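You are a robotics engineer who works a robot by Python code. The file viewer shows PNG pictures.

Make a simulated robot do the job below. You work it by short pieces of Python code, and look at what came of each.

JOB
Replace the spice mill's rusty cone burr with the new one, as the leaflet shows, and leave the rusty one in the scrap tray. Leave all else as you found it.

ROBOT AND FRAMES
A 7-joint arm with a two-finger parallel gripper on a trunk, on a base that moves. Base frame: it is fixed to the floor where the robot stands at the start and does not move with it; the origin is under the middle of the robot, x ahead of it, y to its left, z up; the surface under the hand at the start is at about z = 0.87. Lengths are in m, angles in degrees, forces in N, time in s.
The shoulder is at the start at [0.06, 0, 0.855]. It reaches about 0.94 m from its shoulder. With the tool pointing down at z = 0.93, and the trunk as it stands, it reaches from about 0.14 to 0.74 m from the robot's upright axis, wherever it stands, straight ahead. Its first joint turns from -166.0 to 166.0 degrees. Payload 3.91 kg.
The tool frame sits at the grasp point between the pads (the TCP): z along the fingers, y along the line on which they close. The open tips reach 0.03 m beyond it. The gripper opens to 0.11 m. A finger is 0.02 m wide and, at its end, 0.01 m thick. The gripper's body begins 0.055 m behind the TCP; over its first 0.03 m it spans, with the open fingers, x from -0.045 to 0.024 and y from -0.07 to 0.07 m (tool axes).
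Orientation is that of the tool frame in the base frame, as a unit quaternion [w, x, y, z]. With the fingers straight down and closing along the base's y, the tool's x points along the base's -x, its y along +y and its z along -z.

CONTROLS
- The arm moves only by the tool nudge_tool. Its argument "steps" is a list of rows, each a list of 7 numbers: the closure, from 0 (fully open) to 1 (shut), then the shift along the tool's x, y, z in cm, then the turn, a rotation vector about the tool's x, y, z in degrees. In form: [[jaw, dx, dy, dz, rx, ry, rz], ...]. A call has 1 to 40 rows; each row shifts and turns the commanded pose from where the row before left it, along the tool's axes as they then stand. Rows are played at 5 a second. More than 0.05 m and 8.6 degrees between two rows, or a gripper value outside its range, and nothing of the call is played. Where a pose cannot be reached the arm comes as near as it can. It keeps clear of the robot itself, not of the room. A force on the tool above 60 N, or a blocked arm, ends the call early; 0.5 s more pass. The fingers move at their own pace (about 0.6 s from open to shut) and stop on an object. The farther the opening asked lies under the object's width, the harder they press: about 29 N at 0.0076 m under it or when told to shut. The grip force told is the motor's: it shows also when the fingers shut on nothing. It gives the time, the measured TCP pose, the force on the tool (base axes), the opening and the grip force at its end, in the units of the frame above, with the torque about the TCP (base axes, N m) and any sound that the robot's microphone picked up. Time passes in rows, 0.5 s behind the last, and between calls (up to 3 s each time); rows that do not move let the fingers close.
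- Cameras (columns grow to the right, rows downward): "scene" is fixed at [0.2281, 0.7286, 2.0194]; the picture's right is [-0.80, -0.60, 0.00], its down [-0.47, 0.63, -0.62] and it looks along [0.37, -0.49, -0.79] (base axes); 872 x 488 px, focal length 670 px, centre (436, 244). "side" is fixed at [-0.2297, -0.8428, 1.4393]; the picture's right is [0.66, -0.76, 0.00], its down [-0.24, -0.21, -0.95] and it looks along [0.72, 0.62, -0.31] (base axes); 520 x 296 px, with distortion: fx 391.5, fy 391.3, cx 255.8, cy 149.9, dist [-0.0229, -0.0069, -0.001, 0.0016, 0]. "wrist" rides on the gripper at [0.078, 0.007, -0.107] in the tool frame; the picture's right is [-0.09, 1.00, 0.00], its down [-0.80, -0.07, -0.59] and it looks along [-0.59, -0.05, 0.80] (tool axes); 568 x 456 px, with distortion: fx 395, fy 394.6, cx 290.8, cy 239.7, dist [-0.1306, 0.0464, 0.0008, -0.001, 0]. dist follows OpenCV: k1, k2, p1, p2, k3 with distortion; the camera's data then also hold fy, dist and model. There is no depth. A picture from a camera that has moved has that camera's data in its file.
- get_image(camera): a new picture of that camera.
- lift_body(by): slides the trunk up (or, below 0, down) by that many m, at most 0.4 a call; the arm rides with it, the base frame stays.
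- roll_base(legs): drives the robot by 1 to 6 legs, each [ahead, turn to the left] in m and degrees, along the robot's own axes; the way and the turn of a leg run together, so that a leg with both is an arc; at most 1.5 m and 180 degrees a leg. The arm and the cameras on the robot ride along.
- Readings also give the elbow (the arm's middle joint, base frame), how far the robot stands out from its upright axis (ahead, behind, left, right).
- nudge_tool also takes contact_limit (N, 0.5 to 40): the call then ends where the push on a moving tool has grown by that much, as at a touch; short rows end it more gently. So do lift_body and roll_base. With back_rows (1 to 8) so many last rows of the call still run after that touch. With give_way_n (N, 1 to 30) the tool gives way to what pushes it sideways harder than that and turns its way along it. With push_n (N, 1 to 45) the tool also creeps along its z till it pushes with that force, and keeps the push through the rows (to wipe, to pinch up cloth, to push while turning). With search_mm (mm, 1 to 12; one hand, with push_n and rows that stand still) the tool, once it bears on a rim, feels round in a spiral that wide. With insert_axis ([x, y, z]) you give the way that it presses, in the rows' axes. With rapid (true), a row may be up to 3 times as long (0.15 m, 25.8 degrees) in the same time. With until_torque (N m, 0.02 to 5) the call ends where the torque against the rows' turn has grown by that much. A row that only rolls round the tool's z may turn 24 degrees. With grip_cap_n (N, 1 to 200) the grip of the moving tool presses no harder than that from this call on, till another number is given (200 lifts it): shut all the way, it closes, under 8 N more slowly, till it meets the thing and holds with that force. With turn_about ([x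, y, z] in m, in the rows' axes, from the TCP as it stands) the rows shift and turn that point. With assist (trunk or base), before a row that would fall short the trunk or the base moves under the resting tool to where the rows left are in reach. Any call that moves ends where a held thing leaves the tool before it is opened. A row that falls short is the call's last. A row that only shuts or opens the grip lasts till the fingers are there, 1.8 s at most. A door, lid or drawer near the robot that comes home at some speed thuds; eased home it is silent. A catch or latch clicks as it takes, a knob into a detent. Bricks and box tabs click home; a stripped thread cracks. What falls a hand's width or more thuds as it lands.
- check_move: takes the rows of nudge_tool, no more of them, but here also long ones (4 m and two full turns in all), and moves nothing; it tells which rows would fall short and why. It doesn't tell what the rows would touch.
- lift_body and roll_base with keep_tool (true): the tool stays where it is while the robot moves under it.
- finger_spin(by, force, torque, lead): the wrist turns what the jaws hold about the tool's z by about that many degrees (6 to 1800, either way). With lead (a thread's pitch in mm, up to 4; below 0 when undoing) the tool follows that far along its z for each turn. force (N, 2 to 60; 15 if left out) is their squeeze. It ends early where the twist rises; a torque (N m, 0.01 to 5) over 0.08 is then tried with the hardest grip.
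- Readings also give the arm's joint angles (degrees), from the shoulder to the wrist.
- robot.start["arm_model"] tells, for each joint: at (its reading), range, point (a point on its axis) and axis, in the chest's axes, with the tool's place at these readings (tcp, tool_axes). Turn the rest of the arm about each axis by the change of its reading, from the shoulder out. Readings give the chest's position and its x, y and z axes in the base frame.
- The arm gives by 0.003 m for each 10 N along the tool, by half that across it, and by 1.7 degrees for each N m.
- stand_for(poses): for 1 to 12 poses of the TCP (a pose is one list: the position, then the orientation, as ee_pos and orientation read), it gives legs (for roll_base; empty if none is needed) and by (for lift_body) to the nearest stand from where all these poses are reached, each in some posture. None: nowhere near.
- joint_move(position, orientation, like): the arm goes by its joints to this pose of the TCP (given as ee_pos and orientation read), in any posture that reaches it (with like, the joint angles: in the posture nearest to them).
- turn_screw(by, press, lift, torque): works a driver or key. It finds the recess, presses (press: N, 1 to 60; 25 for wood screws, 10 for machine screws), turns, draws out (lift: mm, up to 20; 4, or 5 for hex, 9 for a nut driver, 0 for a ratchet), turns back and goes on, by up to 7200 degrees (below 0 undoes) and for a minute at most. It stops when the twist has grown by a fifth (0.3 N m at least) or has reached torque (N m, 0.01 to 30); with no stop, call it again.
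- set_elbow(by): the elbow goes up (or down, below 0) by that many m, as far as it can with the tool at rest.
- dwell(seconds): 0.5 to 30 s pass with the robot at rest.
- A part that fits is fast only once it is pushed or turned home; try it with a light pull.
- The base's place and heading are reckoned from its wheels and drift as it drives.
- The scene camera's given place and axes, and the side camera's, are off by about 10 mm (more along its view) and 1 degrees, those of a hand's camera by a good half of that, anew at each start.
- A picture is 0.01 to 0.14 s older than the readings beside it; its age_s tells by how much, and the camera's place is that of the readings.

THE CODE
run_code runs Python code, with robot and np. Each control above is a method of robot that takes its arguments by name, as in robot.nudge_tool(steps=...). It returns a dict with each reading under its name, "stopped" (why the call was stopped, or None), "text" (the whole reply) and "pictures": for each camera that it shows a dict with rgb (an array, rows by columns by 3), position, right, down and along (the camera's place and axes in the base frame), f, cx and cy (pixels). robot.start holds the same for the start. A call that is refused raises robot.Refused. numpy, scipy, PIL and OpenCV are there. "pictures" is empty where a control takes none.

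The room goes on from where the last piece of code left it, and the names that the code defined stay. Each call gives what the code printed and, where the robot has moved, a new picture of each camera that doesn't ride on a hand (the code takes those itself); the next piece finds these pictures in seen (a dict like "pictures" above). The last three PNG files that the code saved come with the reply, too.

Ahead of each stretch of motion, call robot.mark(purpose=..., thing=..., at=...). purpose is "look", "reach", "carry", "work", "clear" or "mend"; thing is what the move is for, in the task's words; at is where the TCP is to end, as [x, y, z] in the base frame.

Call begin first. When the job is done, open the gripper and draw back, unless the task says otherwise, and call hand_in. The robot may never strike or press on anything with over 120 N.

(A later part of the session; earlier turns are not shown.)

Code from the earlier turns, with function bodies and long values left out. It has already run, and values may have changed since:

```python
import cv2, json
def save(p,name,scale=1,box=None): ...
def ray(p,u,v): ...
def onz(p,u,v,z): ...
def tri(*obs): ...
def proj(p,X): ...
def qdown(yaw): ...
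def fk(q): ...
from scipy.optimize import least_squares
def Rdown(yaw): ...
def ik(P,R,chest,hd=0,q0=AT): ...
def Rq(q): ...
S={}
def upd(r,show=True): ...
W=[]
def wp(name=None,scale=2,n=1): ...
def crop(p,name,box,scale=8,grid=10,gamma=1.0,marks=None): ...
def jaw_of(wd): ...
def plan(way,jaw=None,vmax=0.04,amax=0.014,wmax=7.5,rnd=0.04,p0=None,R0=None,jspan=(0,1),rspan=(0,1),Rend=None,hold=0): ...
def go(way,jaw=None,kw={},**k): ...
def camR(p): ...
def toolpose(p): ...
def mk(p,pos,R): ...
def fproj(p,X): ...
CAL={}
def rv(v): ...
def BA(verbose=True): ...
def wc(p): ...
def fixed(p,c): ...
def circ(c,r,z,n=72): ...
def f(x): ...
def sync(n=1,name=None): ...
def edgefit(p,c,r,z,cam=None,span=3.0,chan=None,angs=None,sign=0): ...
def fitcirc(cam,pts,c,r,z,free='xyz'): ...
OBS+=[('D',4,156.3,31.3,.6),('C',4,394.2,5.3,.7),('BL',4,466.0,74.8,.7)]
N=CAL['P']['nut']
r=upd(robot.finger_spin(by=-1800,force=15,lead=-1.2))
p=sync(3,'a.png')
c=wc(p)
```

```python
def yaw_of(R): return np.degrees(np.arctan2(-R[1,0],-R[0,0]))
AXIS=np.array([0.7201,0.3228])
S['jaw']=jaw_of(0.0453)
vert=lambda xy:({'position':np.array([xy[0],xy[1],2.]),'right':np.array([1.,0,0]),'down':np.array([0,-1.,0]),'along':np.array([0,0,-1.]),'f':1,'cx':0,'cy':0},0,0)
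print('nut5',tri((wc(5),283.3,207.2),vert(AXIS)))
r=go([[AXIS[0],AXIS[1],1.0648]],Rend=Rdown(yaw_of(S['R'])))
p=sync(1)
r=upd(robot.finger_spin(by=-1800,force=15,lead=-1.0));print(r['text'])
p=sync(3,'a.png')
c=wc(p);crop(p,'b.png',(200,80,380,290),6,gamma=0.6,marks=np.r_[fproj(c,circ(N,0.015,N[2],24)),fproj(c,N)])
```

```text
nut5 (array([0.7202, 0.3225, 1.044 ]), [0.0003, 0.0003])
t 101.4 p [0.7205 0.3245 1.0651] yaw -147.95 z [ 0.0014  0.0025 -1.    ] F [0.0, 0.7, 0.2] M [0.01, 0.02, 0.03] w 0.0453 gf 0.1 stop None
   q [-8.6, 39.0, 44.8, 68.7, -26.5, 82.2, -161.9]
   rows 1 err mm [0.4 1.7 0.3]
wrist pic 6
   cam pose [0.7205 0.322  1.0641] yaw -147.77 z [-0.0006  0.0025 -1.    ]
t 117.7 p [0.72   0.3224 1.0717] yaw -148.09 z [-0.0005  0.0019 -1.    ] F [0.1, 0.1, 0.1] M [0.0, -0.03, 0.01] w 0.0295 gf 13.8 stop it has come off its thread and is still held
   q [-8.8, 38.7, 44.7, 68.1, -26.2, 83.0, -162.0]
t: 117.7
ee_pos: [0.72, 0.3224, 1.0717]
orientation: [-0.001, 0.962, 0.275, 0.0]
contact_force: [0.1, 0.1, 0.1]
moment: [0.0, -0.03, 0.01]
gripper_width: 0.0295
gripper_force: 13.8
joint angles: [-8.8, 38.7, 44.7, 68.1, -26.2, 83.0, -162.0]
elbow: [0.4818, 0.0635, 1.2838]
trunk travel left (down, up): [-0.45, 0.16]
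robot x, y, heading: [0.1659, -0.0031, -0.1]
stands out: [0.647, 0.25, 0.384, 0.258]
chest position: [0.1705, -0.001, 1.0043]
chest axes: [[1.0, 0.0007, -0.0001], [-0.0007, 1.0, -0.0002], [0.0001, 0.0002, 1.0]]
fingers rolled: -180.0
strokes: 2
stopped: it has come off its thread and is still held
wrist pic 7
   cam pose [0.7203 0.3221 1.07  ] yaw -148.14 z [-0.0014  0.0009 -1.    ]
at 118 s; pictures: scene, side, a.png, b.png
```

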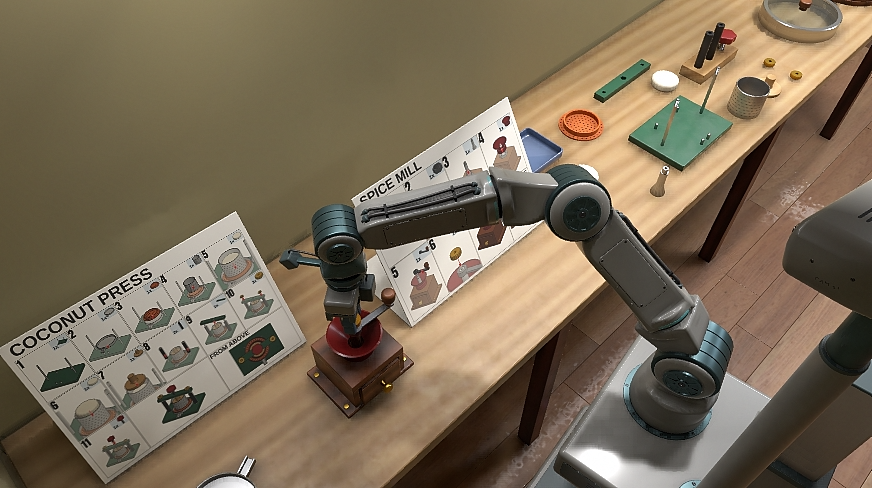

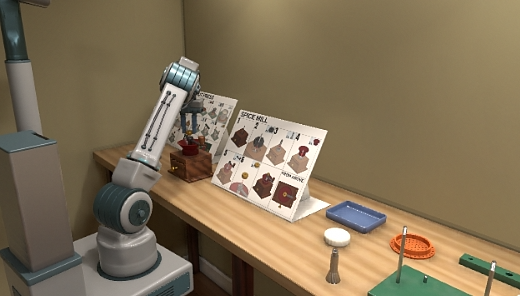

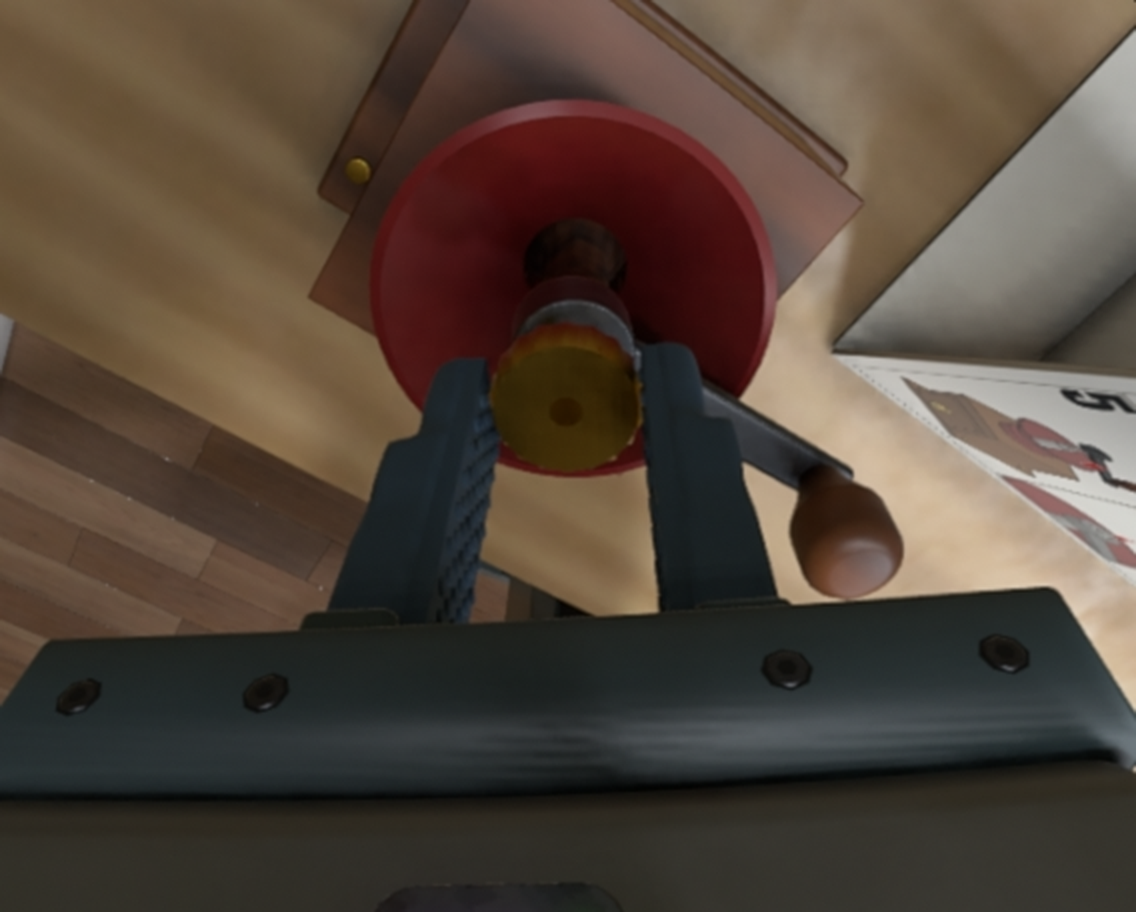

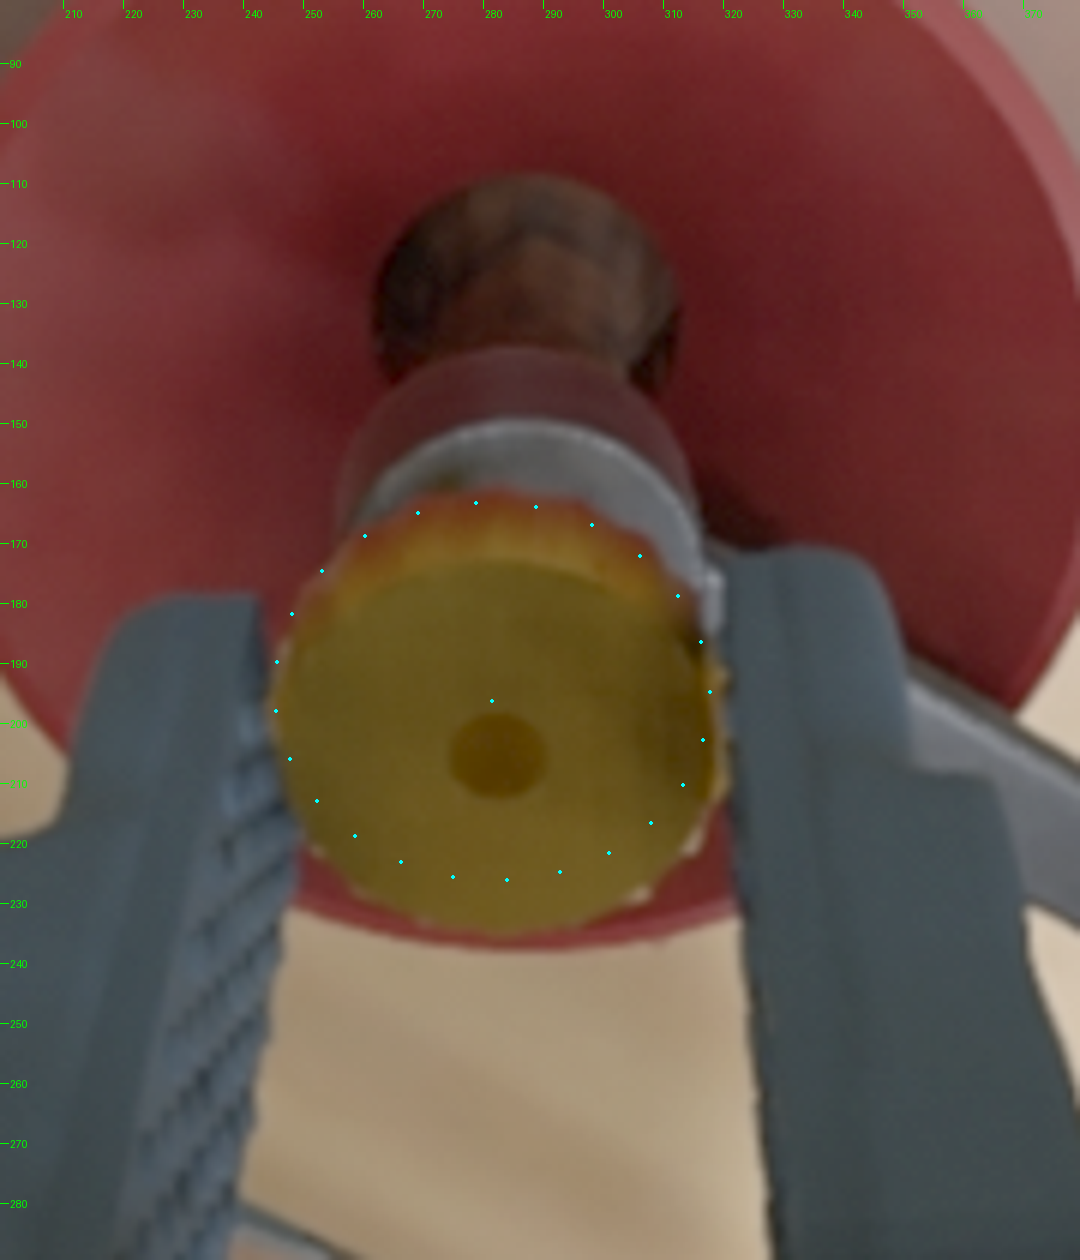

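```python
TZ=0.874
print('edge',[onz(CAL['C']['sc'],u,v,TZ) for u,v in [(400,478),(560,330),(700,195)]],[onz(wc(0),u/2,v/2,TZ) for u,v in [(0,175),(500,178),(1100,226)]])
def tcam(p): return mk(p,CAL['C']['tool']['position'],camR(CAL['C']['tool']))
o,d=ray(tcam(W[7]),282.3,205.5);print('nut top in tool',o+d*(0-o[0])/d[0])
print('crank dir',[onz(wc(i),u,v,1.02) for i,u,v in [(3,128,203.3),(3,245,195.7),(3,110,184),(3,250,174)]])
NUTP=np.array([0.572,0.20]);YC=82.0
S['jaw']=jaw_of(0.024)
robot.mark(purpose='carry',thing='thumb nut',at=[0.572,0.20,0.906])
r=go([[AXIS[0],AXIS[1],1.115],[NUTP[0],NUTP[1],1.06],[NUTP[0],NUTP[1],0.916]],Rend=Rdown(YC),rspan=(0.03,0.9),rnd=0.07,wmax=8.4)
def touch(dist,lim=3,step=0.004,dxy=(0,0),**kw):
    n=int(np.ceil(dist/step));d=S['R'].T@np.array([dxy[0],dxy[1],0])*100
    rows=[[S['jaw'],0,0,dist/n*100,0,0,0] for i in range(n)];rows[0][1]=float(d[0]);rows[0][2]=float(d[1])
    r=upd(robot.nudge_tool(steps=rows,contact_limit=lim,**kw));
    if r['stopped'] or 'sound' in r['text'].lower(): print([l for l in r['text'].split('\n') if l.split(':')[0] not in ('t','ee_pos','orientation','contact_force','moment','gripper_width','gripper_force','joint angles','elbow','trunk travel left (down, up)','robot x, y, heading','stands out','chest position','chest axes')])
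    return r
r=touch(0.018,3,0.003)
p=sync(2,'a.png')
```

```text
edge [array([0.5247, 0.4378, 0.874 ]), array([0.4636, 0.0128, 0.874 ]), array([ 0.3985, -0.5074,  0.874 ])] [array([ 0.4442, -0.2244,  0.874 ]), array([0.4802, 0.0608, 0.874 ]), array([0.5296, 0.4046, 0.874 ])]
nut top in tool [ 0.     -0.0002  0.0225]
crank dir [array([0.7126, 0.2503, 1.02  ]), array([0.7217, 0.3045, 1.02  ]), array([0.7013, 0.2468, 1.02  ]), array([0.7119, 0.3098, 1.02  ])]
t 122.3 p [0.572  0.1998 0.9169] yaw 82.46 z [-0.0002 -0.0028 -1.    ] F [0.5, -0.2, -0.8] M [0.01, 0.04, 0.04] w 0.0297 gf 17.0 stop None
   q [-7.9, 17.0, 25.5, 123.2, -11.0, 42.0, -41.6]
   rows 21 err mm [ 0.  -0.2  0.9]
t 123.9 p [0.5722 0.2003 0.906 ] yaw 82.46 z [-0.0002 -0.0028 -1.    ] F [0.3, 0.6, -0.2] M [0.03, -0.02, 0.05] w 0.0297 gf 16.6 stop stopped in row 6: the force on the tool changed by as much as was asked; the commanded pose now lies on the row's line, as far along as the tool got
   q [-8.5, 18.4, 25.0, 123.7, -12.0, 40.3, -40.6]
["joints allow a turn about the tool's z of: [280.0, -180.0]", "stopped in row 6: the force on the tool changed by as much as was asked; the commanded pose now lies on the row's line, as far along as the tool got"]
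wrist pic 8
   cam pose [0.5731 0.1998 0.9067] yaw 82.35 z [-0.0011 -0.0014 -1.    ]
at 124 s; pictures: scene, side, a.png
```

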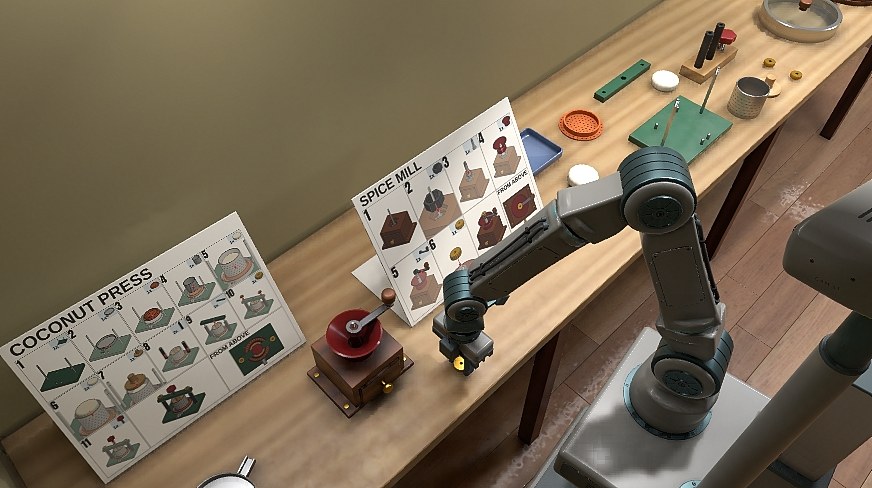

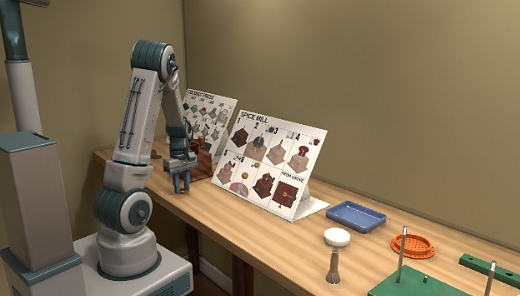

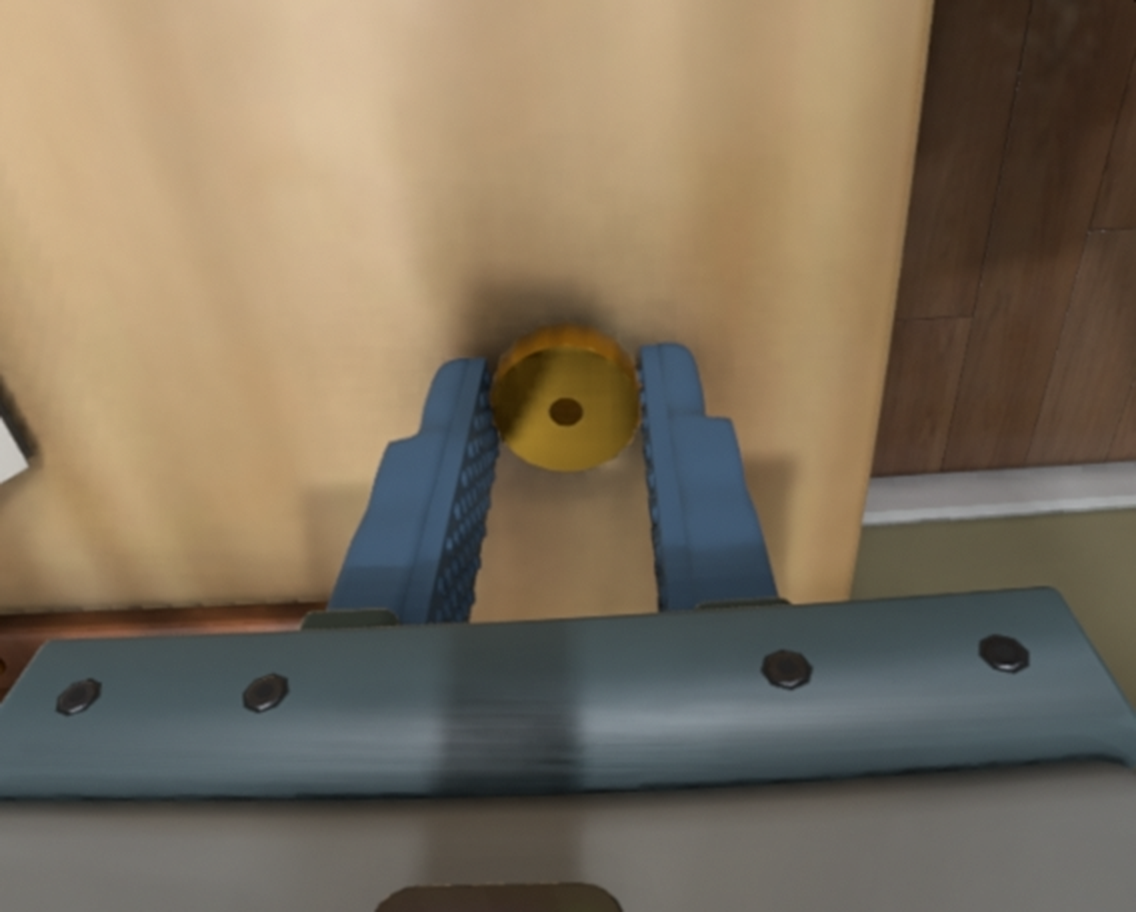

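```python
def sync(n=1,name=None):
    p=wp(name,2,n);t,R=toolpose(p);S['p']=0.65*t+0.35*p['tp'];S['R']=R
    print('   cam pose',t,'yaw %.2f'%yaw_of(R),'z',R[:,2]);return p
NUT_TCP=0.65*toolpose(W[8])[0]+0.35*W[8]['tp'];print(NUT_TCP)
def grip(wd,n=1,d=(0,0,0),**kw):
    j=jaw_of(wd);dd=S['R'].T@np.array(d)*100
    rows=[[j,0,0,0,0,0,0] for i in range(n)];rows[0][1:4]=map(float,dd)
    r=upd(robot.nudge_tool(steps=rows,**kw));S['jaw']=j
    if r['stopped'] or 'sound' in r['text'].lower(): print(r['text'])
    return r
def release_go(wd,way,**k):
    j=jaw_of(wd);S['jaw']=j;kw=k.pop('kw',{})
    rows=[[j,0,0,0,0,0,0]]+plan(way,**k)
    r=robot.nudge_tool(steps=rows,**kw);S['jaw']=rows[-1][0];upd(r)
    print('   rows',len(rows),'err mm',(S['p']-np.array(way[-1]))*1000)
    if r['stopped'] or 'sound' in r['text'].lower(): print(r['text'])
    return r
robot.mark(purpose='clear',thing='thumb nut',at=[0.572,0.2,0.95])
r=grip(0.046);S['p']=NUT_TCP.copy();S['R']=toolpose(W[8])[1]
robot.mark(purpose='reach',thing='crank',at=[0.72,0.323,1.047])
r=go([[NUTP[0],NUTP[1],1.06],[AXIS[0]-0.02,AXIS[1]-0.012,1.125],[AXIS[0],AXIS[1],1.092]],Rend=Rdown(YC),rnd=0.06)
p=sync(3,'a.png')
crop(p,'b.png',(215,60,355,230),8,gamma=0.7)
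```

```text
[0.5728 0.2    0.9064]
t 124.4 p [0.5722 0.2004 0.9059] yaw 82.46 z [-0.0002 -0.0028 -1.    ] F [0.7, -0.8, 0.4] M [0.02, -0.01, 0.03] w 0.0455 gf 0.1 stop None
   q [-8.6, 18.4, 25.0, 123.7, -12.0, 40.3, -40.6]
t 127.3 p [0.7185 0.3223 1.0913] yaw 81.81 z [ 0.0028 -0.0002 -1.    ] F [0.6, 0.1, -0.3] M [0.04, -0.02, -0.03] w 0.0455 gf 0.0 stop None
   q [-18.4, 34.2, 26.7, 65.5, -14.9, 83.4, -39.0]
   rows 12 err mm [-1.6 -0.5 -0.7]
wrist pic 9
   cam pose [0.7186 0.3226 1.0917] yaw 81.88 z [ 0.004  -0.0003 -1.    ]
at 127 s; pictures: scene, side, a.png, b.png
```

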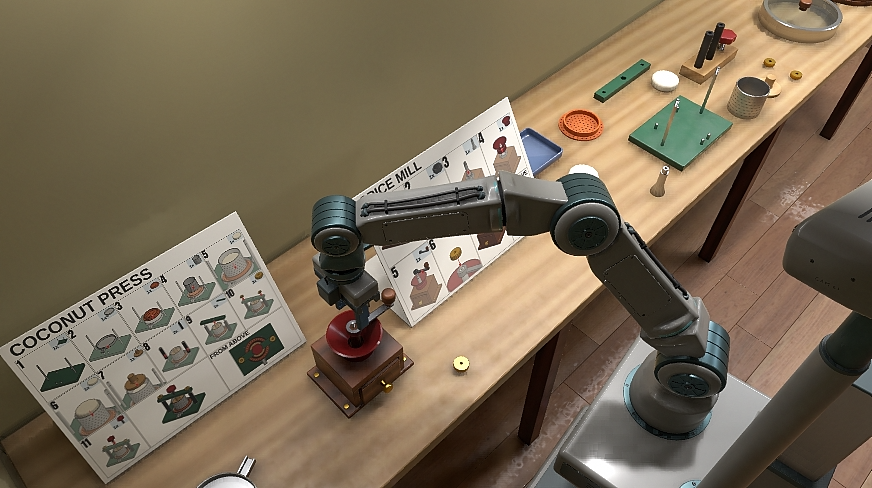

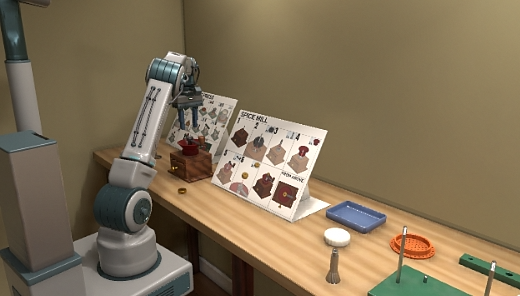

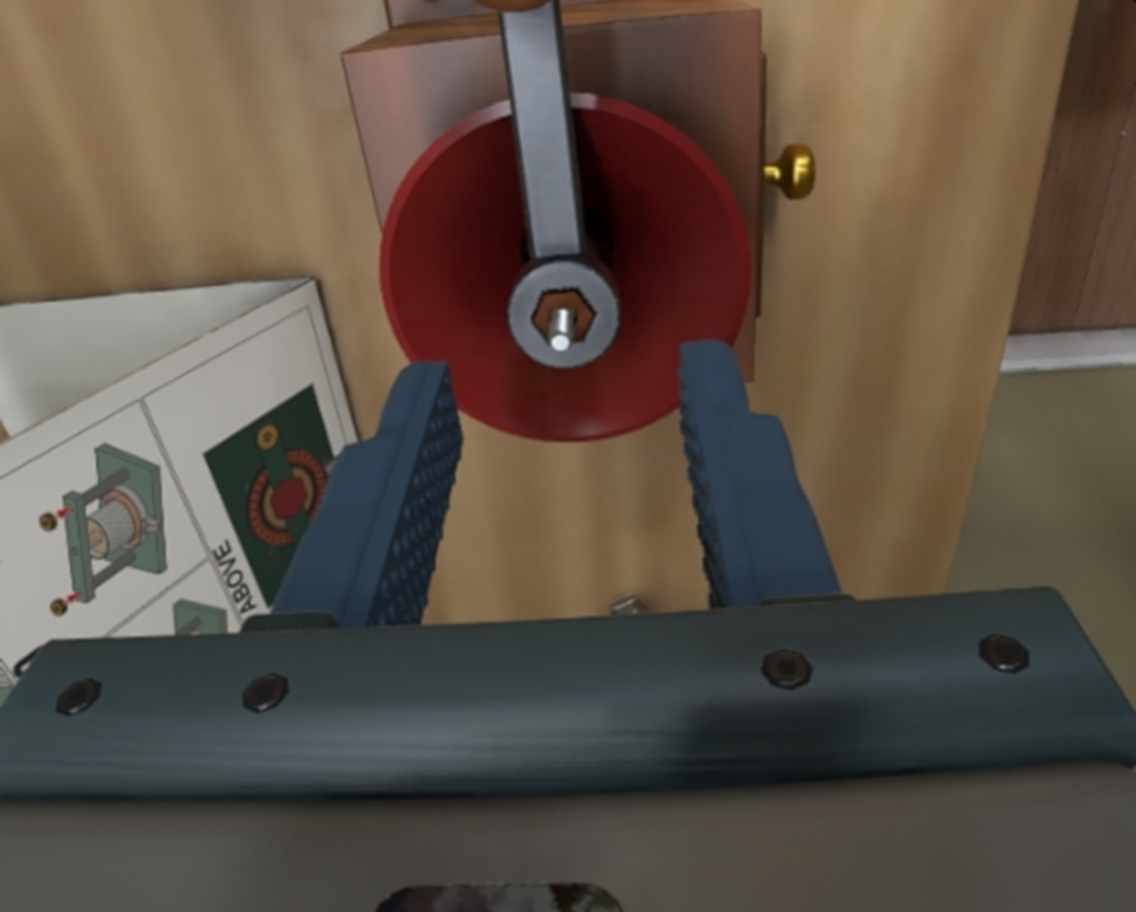

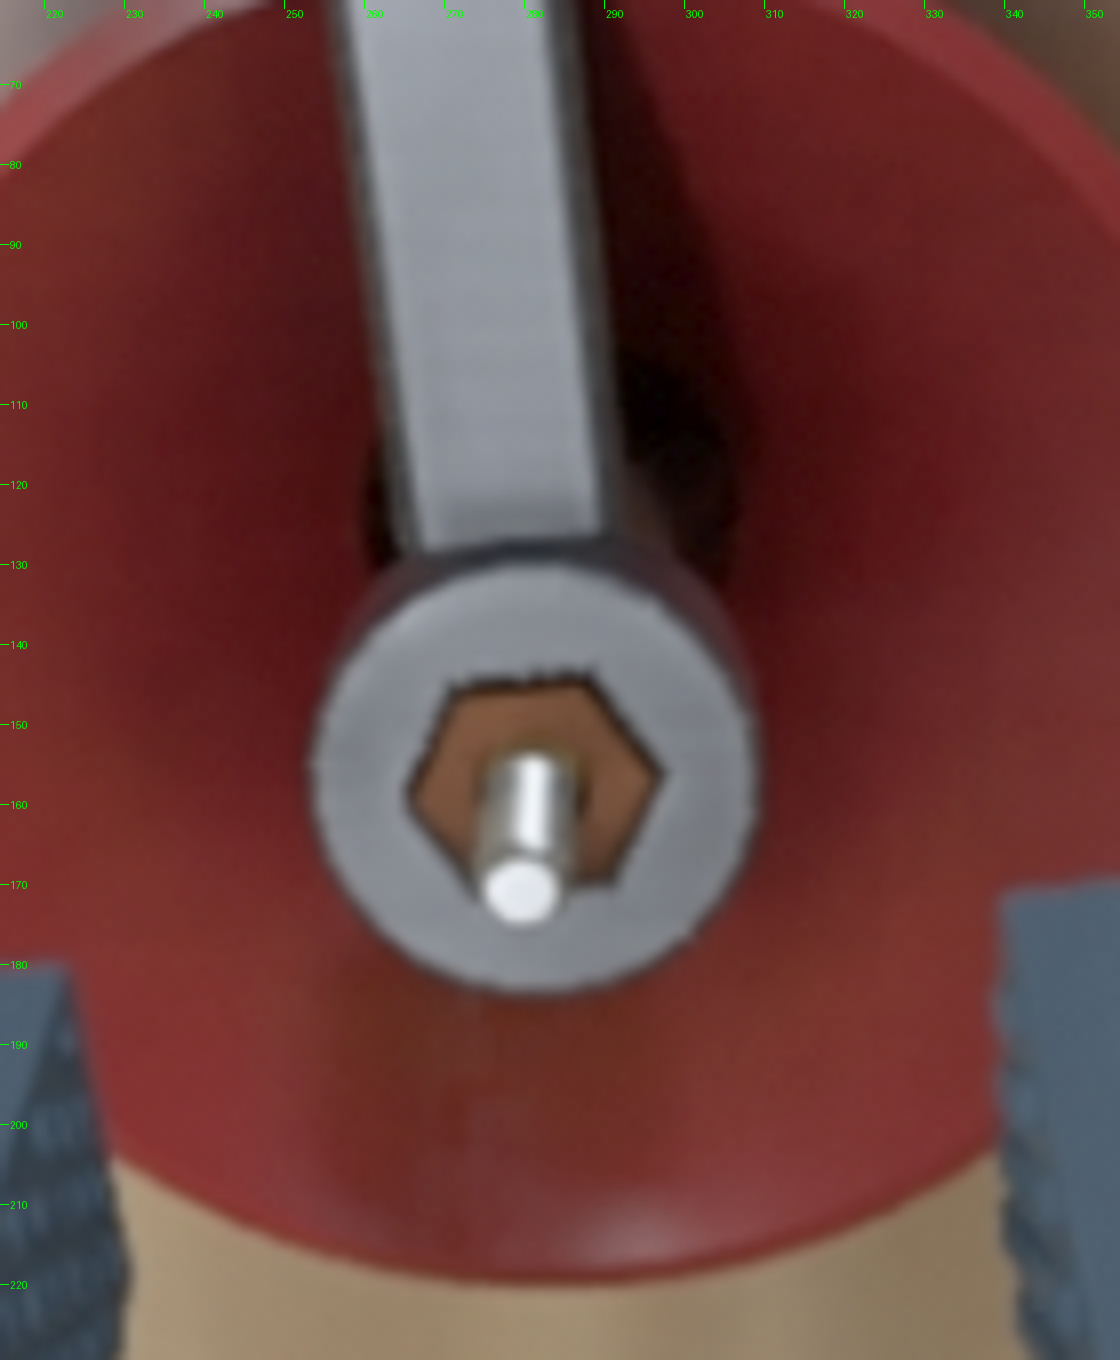

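```python
def corner(p,u,v,win=3):
    g=cv2.cvtColor(p['rgb'],cv2.COLOR_RGB2GRAY).astype(np.float32)
    return cv2.cornerSubPix(g,np.float32([[[u,v]]]),(win,win),(-1,-1),(3,50,0.001))[0,0]
OBS+=[('C',9,170.8,26.8,.6),('A',9,380.3,5.0,.7),('B',9,376.0,190.2,.7),('C',5,432.2,103.0,.6),('B',5,147.6,151.2,.6),('BL',5,414.5,175.3,.7),('C',7,431.2,100.4,.6),('B',7,153.6,147.7,.6),('BL',7,416.3,175.5,.7)]
BA();N=CAL['P']['nut'];AXIS=N[:2].copy()
c=wc(9)
for i in (2,3,4,5,7,9):
    e=edgefit(W[i],N,0.05,1.003,wc(i));print(i,fitcirc(wc(i),e,N,0.05,1.003,'xyz'))
print('stud tip',tri((c,279.7,171.0),vert(AXIS)))
print('hub top',tri((c,281.2,157.2),vert(AXIS)))
hz=tri((c,281.2,157.2),vert(AXIS))[0][2]
hexp=[(270.6,144.7),(288.6,143.2),(297.7,156.0),(291.4,170.3),(264.8,158.7)]
for u,v in hexp:
    d=onz(c,u,v,hz)[:2]-AXIS;print(np.linalg.norm(d),np.degrees(np.arctan2(d[1],d[0])))
for u,v in [(253,156),(309.6,156),(281,184)]: print('hub r',np.linalg.norm(onz(c,u,v,hz)[:2]-AXIS))
a=[onz(c,u,v,1.02) for u,v in [(257.8,61),(267.2,127),(282.8,61),(289.7,125)]];print(a)
for i in (0,2): d=a[i]-a[i+1];print(np.degrees(np.arctan2(d[1],d[0])))
```

```text
cost 27.486223276046097 n 213
wrist [ 3.587   4.7394 -5.1711] [ 0.081  -0.4466 -0.2684] +- [0.4935 0.2598 0.7231] [0.1064 0.0781 0.0829]
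sc [-7.6968 -1.6318  3.41  ] [ 0.8968 -0.6522 -0.812 ]
sd [-3.0576 15.0747  6.1079] [0.4447 0.6282 0.1439]
finger [-0.5612  0.9587  0.0501]
pose 0 [-0.0273 -0.1804 -0.0089] [-0.0184  0.0078 -0.0086]
pose 1 [0.2462 0.2956 0.168 ] [ 0.0241 -0.0252 -0.0149]
pose 2 [-0.1962 -0.052  -0.2959] [0.032  0.0257 0.0057]
pose 3 [0.3969 0.2331 0.0278] [-0.0171 -0.0236  0.0034]
pose 4 [ 0.7223 -0.527   0.2289] [-0.018 -0.019  0.006]
pose 5 [ 0.1961  0.3552 -0.3453] [0.0179 0.0002 0.0003]
pose 7 [-1.3448  0.0479  0.3142] [ 0.0085  0.0324 -0.0071]
pose 9 [-0.3684 -0.2219 -0.1142] [-0.0052  0.0109  0.0036]
A [0.6535 0.2719 0.9582] [0.3729 0.3397 0.8954]
B [0.6698 0.3896 0.9581] [0.3603 0.3647 0.8869]
BL [0.7026 0.1907 0.8762] [0.4098 0.5171 1.2703]
BR [ 0.6457 -0.2245  0.8762] [1.1839 1.3894 1.2974]
C [0.7712 0.2558 0.9583] [0.3518 0.3657 0.8894]
D [0.7876 0.3735 0.9582] [0.4549 0.4394 0.901 ]
S1 [0.6666 0.2583 0.8817] [0.6963 0.5551 1.7264]
S2 [0.7552 0.246  0.8818] [0.9072 0.6168 1.7332]
TL [0.8507 0.1701 1.1358] [1.448  0.7637 1.6773]
TR [ 0.7931 -0.244   1.1358] [1.6724 1.9533 1.6837]
btop [ 0.4856 -0.4565  0.9505] [2.2988 2.9143 2.5409]
nut [0.7205 0.3226 1.04  ] [0.3708 0.2622 0.917 ]
rod1 [ 0.5432 -0.5888  1.0336] [2.7394 3.2337 2.6015]
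rod2 [ 0.5187 -0.7625  1.0336] [3.1714 3.772  2.676 ]
fing res [-0.3689  0.2317  0.0854  0.094  -0.1169  0.2068 -0.0987 -0.2984 -0.12
 -0.1455 -0.3111 -0.1926  0.0964 -0.1679  0.2128  0.04    0.2045 -0.0266
  0.2432  0.4155]
2 ({'x': 0.72104, 'y': 0.32237, 'z': 1.00329, 'r': 0.05}, 0.0758648816350134)
3 ({'x': 0.72109, 'y': 0.32255, 'z': 1.00345, 'r': 0.05}, 0.079650766104708)
4 ({'x': 0.72013, 'y': 0.32304, 'z': 1.00301, 'r': 0.05}, 0.0852176647984787)
5 ({'x': 0.71989, 'y': 0.32222, 'z': 1.00311, 'r': 0.05}, 0.053470701980359164)
7 ({'x': 0.71973, 'y': 0.32222, 'z': 1.00251, 'r': 0.05}, 0.06374213404917312)
9 ({'x': 0.72075, 'y': 0.32291, 'z': 1.00327, 'r': 0.05}, 0.08395442626088837)
stud tip (array([0.7206, 0.3226, 1.0369]), [0.0001, 0.0001])
hub top (array([0.7205, 0.3226, 1.0215]), [0.0, 0.0])
0.008428176779115898 -65.5555652721241
0.008342341525890796 -129.39523772306853
0.008216119297673734 171.6644994963888
0.008820499469129654 111.69108341101813
0.008315739569746817 -7.43241041323896
hub r 0.014134941957163631
hub r 0.014132617623902112
hub r 0.015175492799508594
[array([0.7196, 0.2756, 1.02  ]), array([0.7235, 0.3063, 1.02  ]), array([0.7088, 0.2782, 1.02  ]), array([0.7127, 0.3078, 1.02  ])]
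-97.30494919147928
-97.51292418280168
at 127 s; pictures: none, as the robot has not moved
```

```python
def cyl(c,u,v,r,xy=None):
    xy=AXIS if xy is None else xy
    o,d=ray(c,u,v);a=d[:2]@d[:2];b=2*d[:2]@(o[:2]-xy);cc=(o[:2]-xy)@(o[:2]-xy)-r*r
    t=(-b-np.sqrt(b*b-4*a*cc))/(2*a);return (o+t*d)[2]
for i,top,bot in [(3,(283,160.3),(284,148.7)),(4,(285,158.3),(285,146.2)),(5,(285,157.5),(285,144.2)),(7,(285.5,149.3),(286,137.3))]:
    print(i,[(r_,round(cyl(wc(i),*top,r_),4),round(cyl(wc(i),*bot,r_),4)) for r_ in (0.013,0.014,0.015)])
print('nut bottom W3',cyl(wc(3),283,165.5,0.015))
e=edgefit(W[9],AXIS,0.014,1.022,wc(9),span=2.5);print(fitcirc(wc(9),e,AXIS,0.014,1.022,'zr'))
sd2=fixed(seen['side'],'sd');sc2=fixed(seen['scene'],'sc')
sd2['rgb']=np.mean([robot.get_image(camera='side')['pictures']['side']['rgb'].astype(float) for i in range(6)],0)
sc2['rgb']=np.mean([robot.get_image(camera='scene')['pictures']['scene']['rgb'].astype(float) for i in range(4)],0)
crop(sd2,'a.png',(165,125,215,205),14,gamma=0.7,marks=np.r_[fproj(sd2,circ(NUT_TCP,0.015,0.884,24)),fproj(sd2,circ(AXIS,0.014,1.022,24))])
crop(sc2,'b.png',(440,345,485,385),20,gamma=0.9,marks=np.r_[fproj(sc2,circ(NUT_TCP,0.015,0.884,24))])
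```

```text
3 [(0.013, np.float64(1.0232), np.float64(1.0113)), (0.014, np.float64(1.0253), np.float64(1.0136)), (0.015, np.float64(1.0275), np.float64(1.0159))]
4 [(0.013, np.float64(1.024), np.float64(1.0117)), (0.014, np.float64(1.0261), np.float64(1.014)), (0.015, np.float64(1.0282), np.float64(1.0163))]
5 [(0.013, np.float64(1.0261), np.float64(1.0128)), (0.014, np.float64(1.0281), np.float64(1.0151)), (0.015, np.float64(1.0302), np.float64(1.0173))]
7 [(0.013, np.float64(1.026), np.float64(1.0126)), (0.014, np.float64(1.0283), np.float64(1.0151)), (0.015, np.float64(1.0306), np.float64(1.0176))]
nut bottom W3 1.032227487118253
({'x': 0.72051, 'y': 0.32265, 'z': 1.02245, 'r': 0.01388}, 0.2281727186611935)
at 127 s; pictures: a.png, b.png
```

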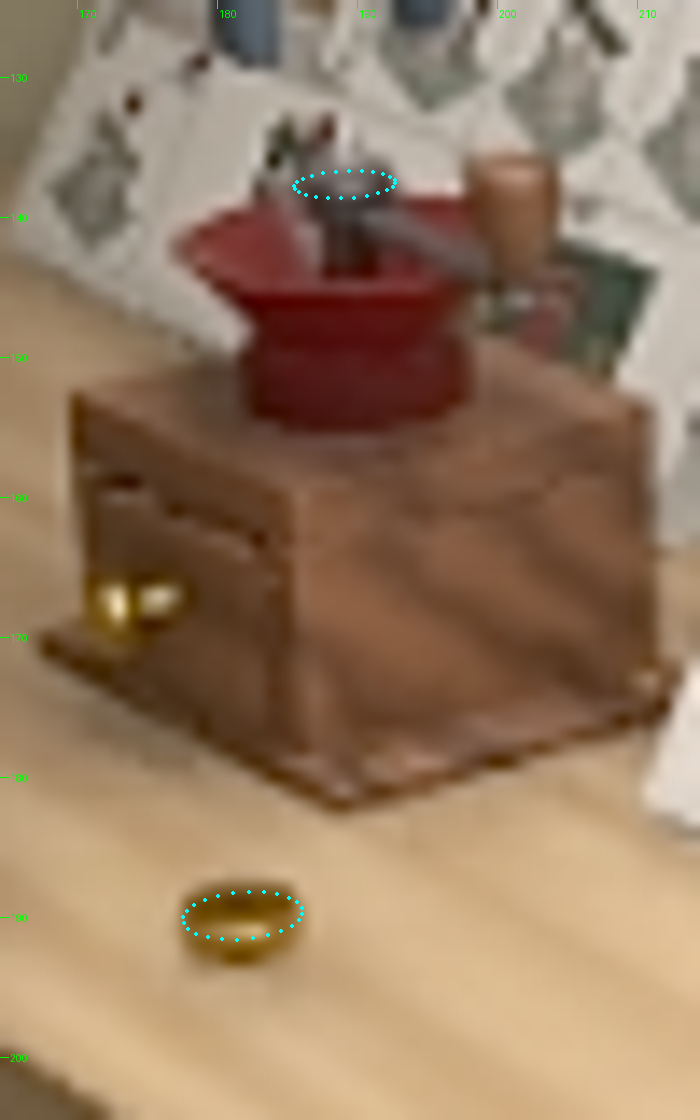

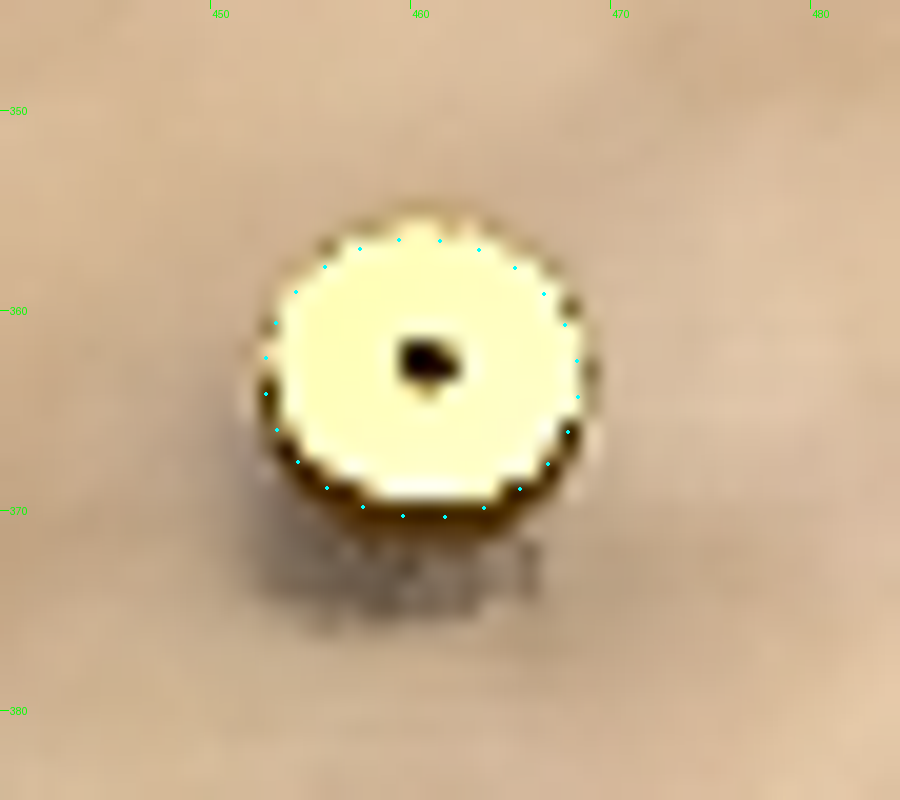

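```python
robot.mark(purpose='reach',thing='crank',at=[0.7205,0.3222,1.045])
r=go([[AXIS[0],AXIS[1]-0.0008,1.045]],Rend=Rdown(82.4),vmax=0.02,amax=0.008)
r=grip(0.0)
p=sync(3,'a.png')
crop(p,'b.png',(215,100,355,270),8,gamma=0.7)
```

```text
t 128.6 p [0.7214 0.3235 1.0462] yaw 82.21 z [ 0.0026 -0.003  -1.    ] F [-0.2, -0.3, 0.0] M [0.0, -0.02, 0.02] w 0.0455 gf 0.1 stop None
   q [-17.8, 35.3, 26.3, 71.4, -15.4, 76.6, -38.9]
   rows 5 err mm [0.8917 1.6517 1.2   ]
t 129.6 p [0.7214 0.3237 1.0464] yaw 82.30 z [-0.0011  0.0043 -1.    ] F [-1.7, 1.0, -0.1] M [0.06, 0.04, 0.01] w 0.0273 gf 28.9 stop None
   q [-17.6, 35.4, 26.4, 71.3, -15.1, 76.6, -39.1]
wrist pic 10
   cam pose [0.7214 0.3229 1.0457] yaw 82.38 z [-0.0002  0.0028 -1.    ]
at 130 s; pictures: scene, side, a.png, b.png
```

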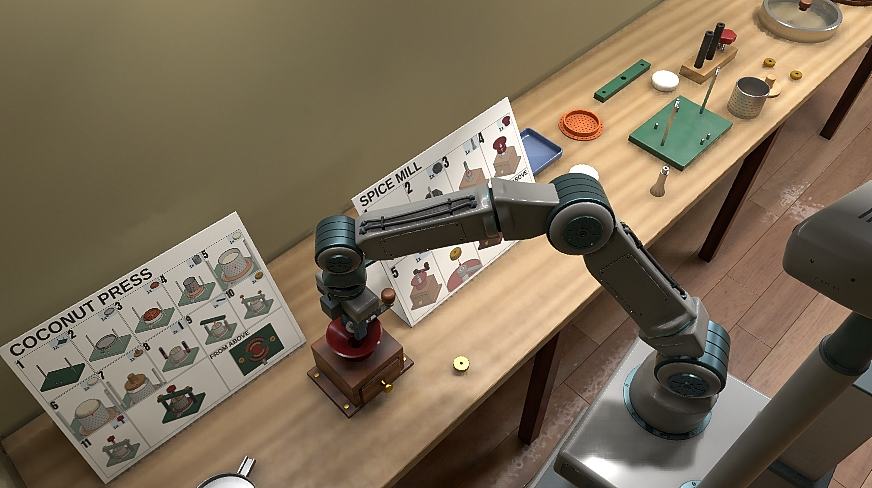

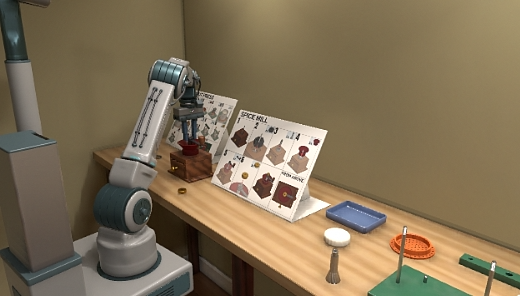

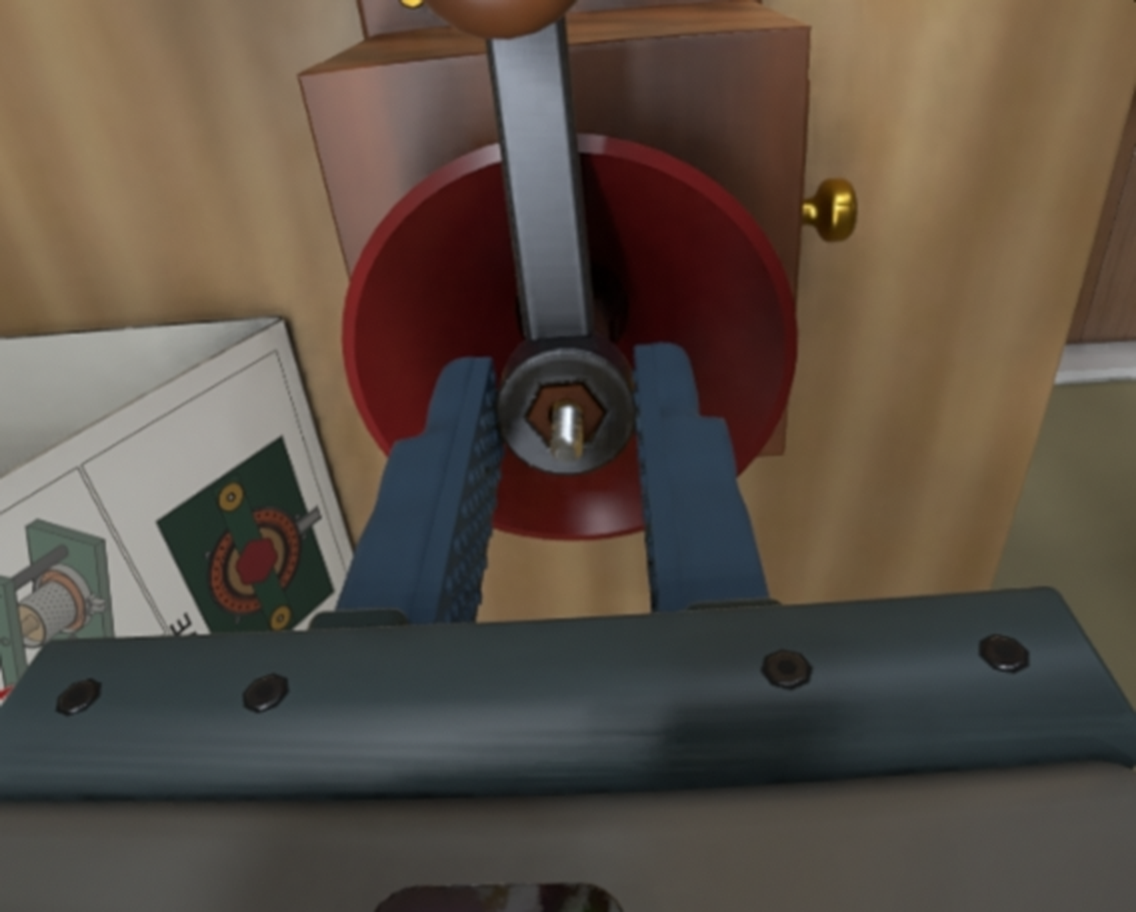

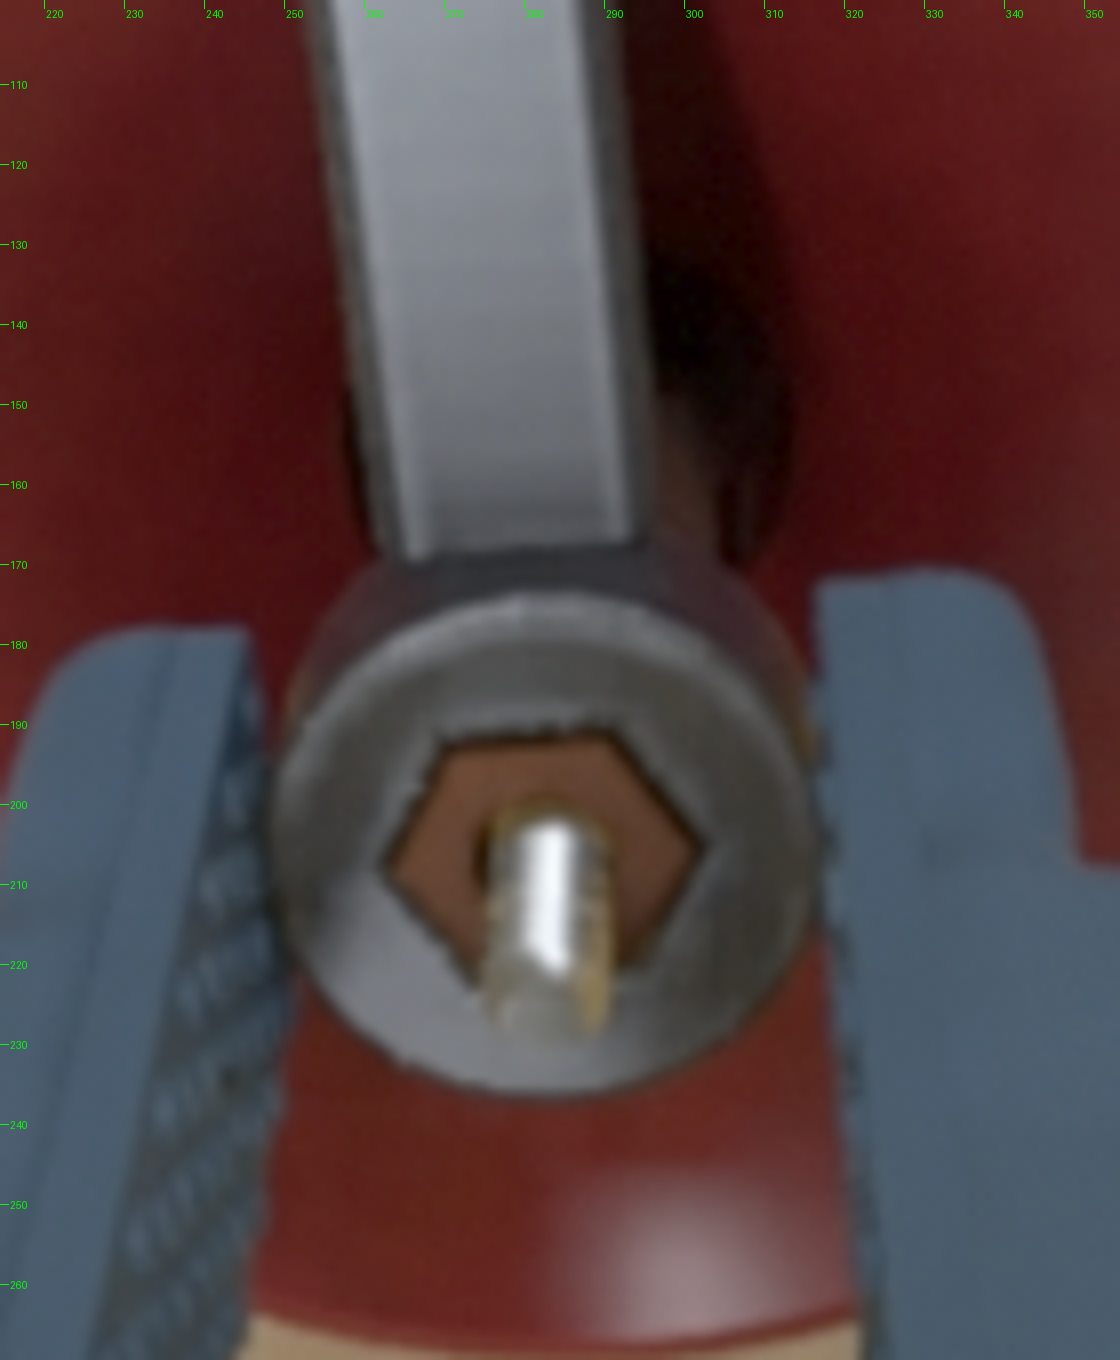

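```python
CRANK_TCP0=S['p'].copy()
robot.mark(purpose='carry',thing='crank',at=[0.565,0.105,0.904])
r=go([[S['p'][0]-0.0005,S['p'][1]-0.0003,1.082]],vmax=0.005,amax=0.005,kw=dict(contact_limit=12))
p=sync(2,'a.png')
crop(p,'b.png',(215,100,355,270),8,gamma=0.7)
```

```text
t 131.8 p [0.7222 0.3204 1.0811] yaw 82.30 z [-0.0011  0.0043 -1.    ] F [0.5, 0.5, -1.9] M [0.02, 0.01, 0.0] w 0.0273 gf 29.2 stop None
   q [-17.9, 34.6, 26.6, 66.5, -14.7, 82.0, -39.9]
   rows 9 err mm [ 1.3302 -2.472  -0.9   ]
wrist pic 11
   cam pose [0.7209 0.3208 1.08  ] yaw 82.51 z [ 0.0008  0.0032 -1.    ]
at 132 s; pictures: scene, side, a.png, b.png
```

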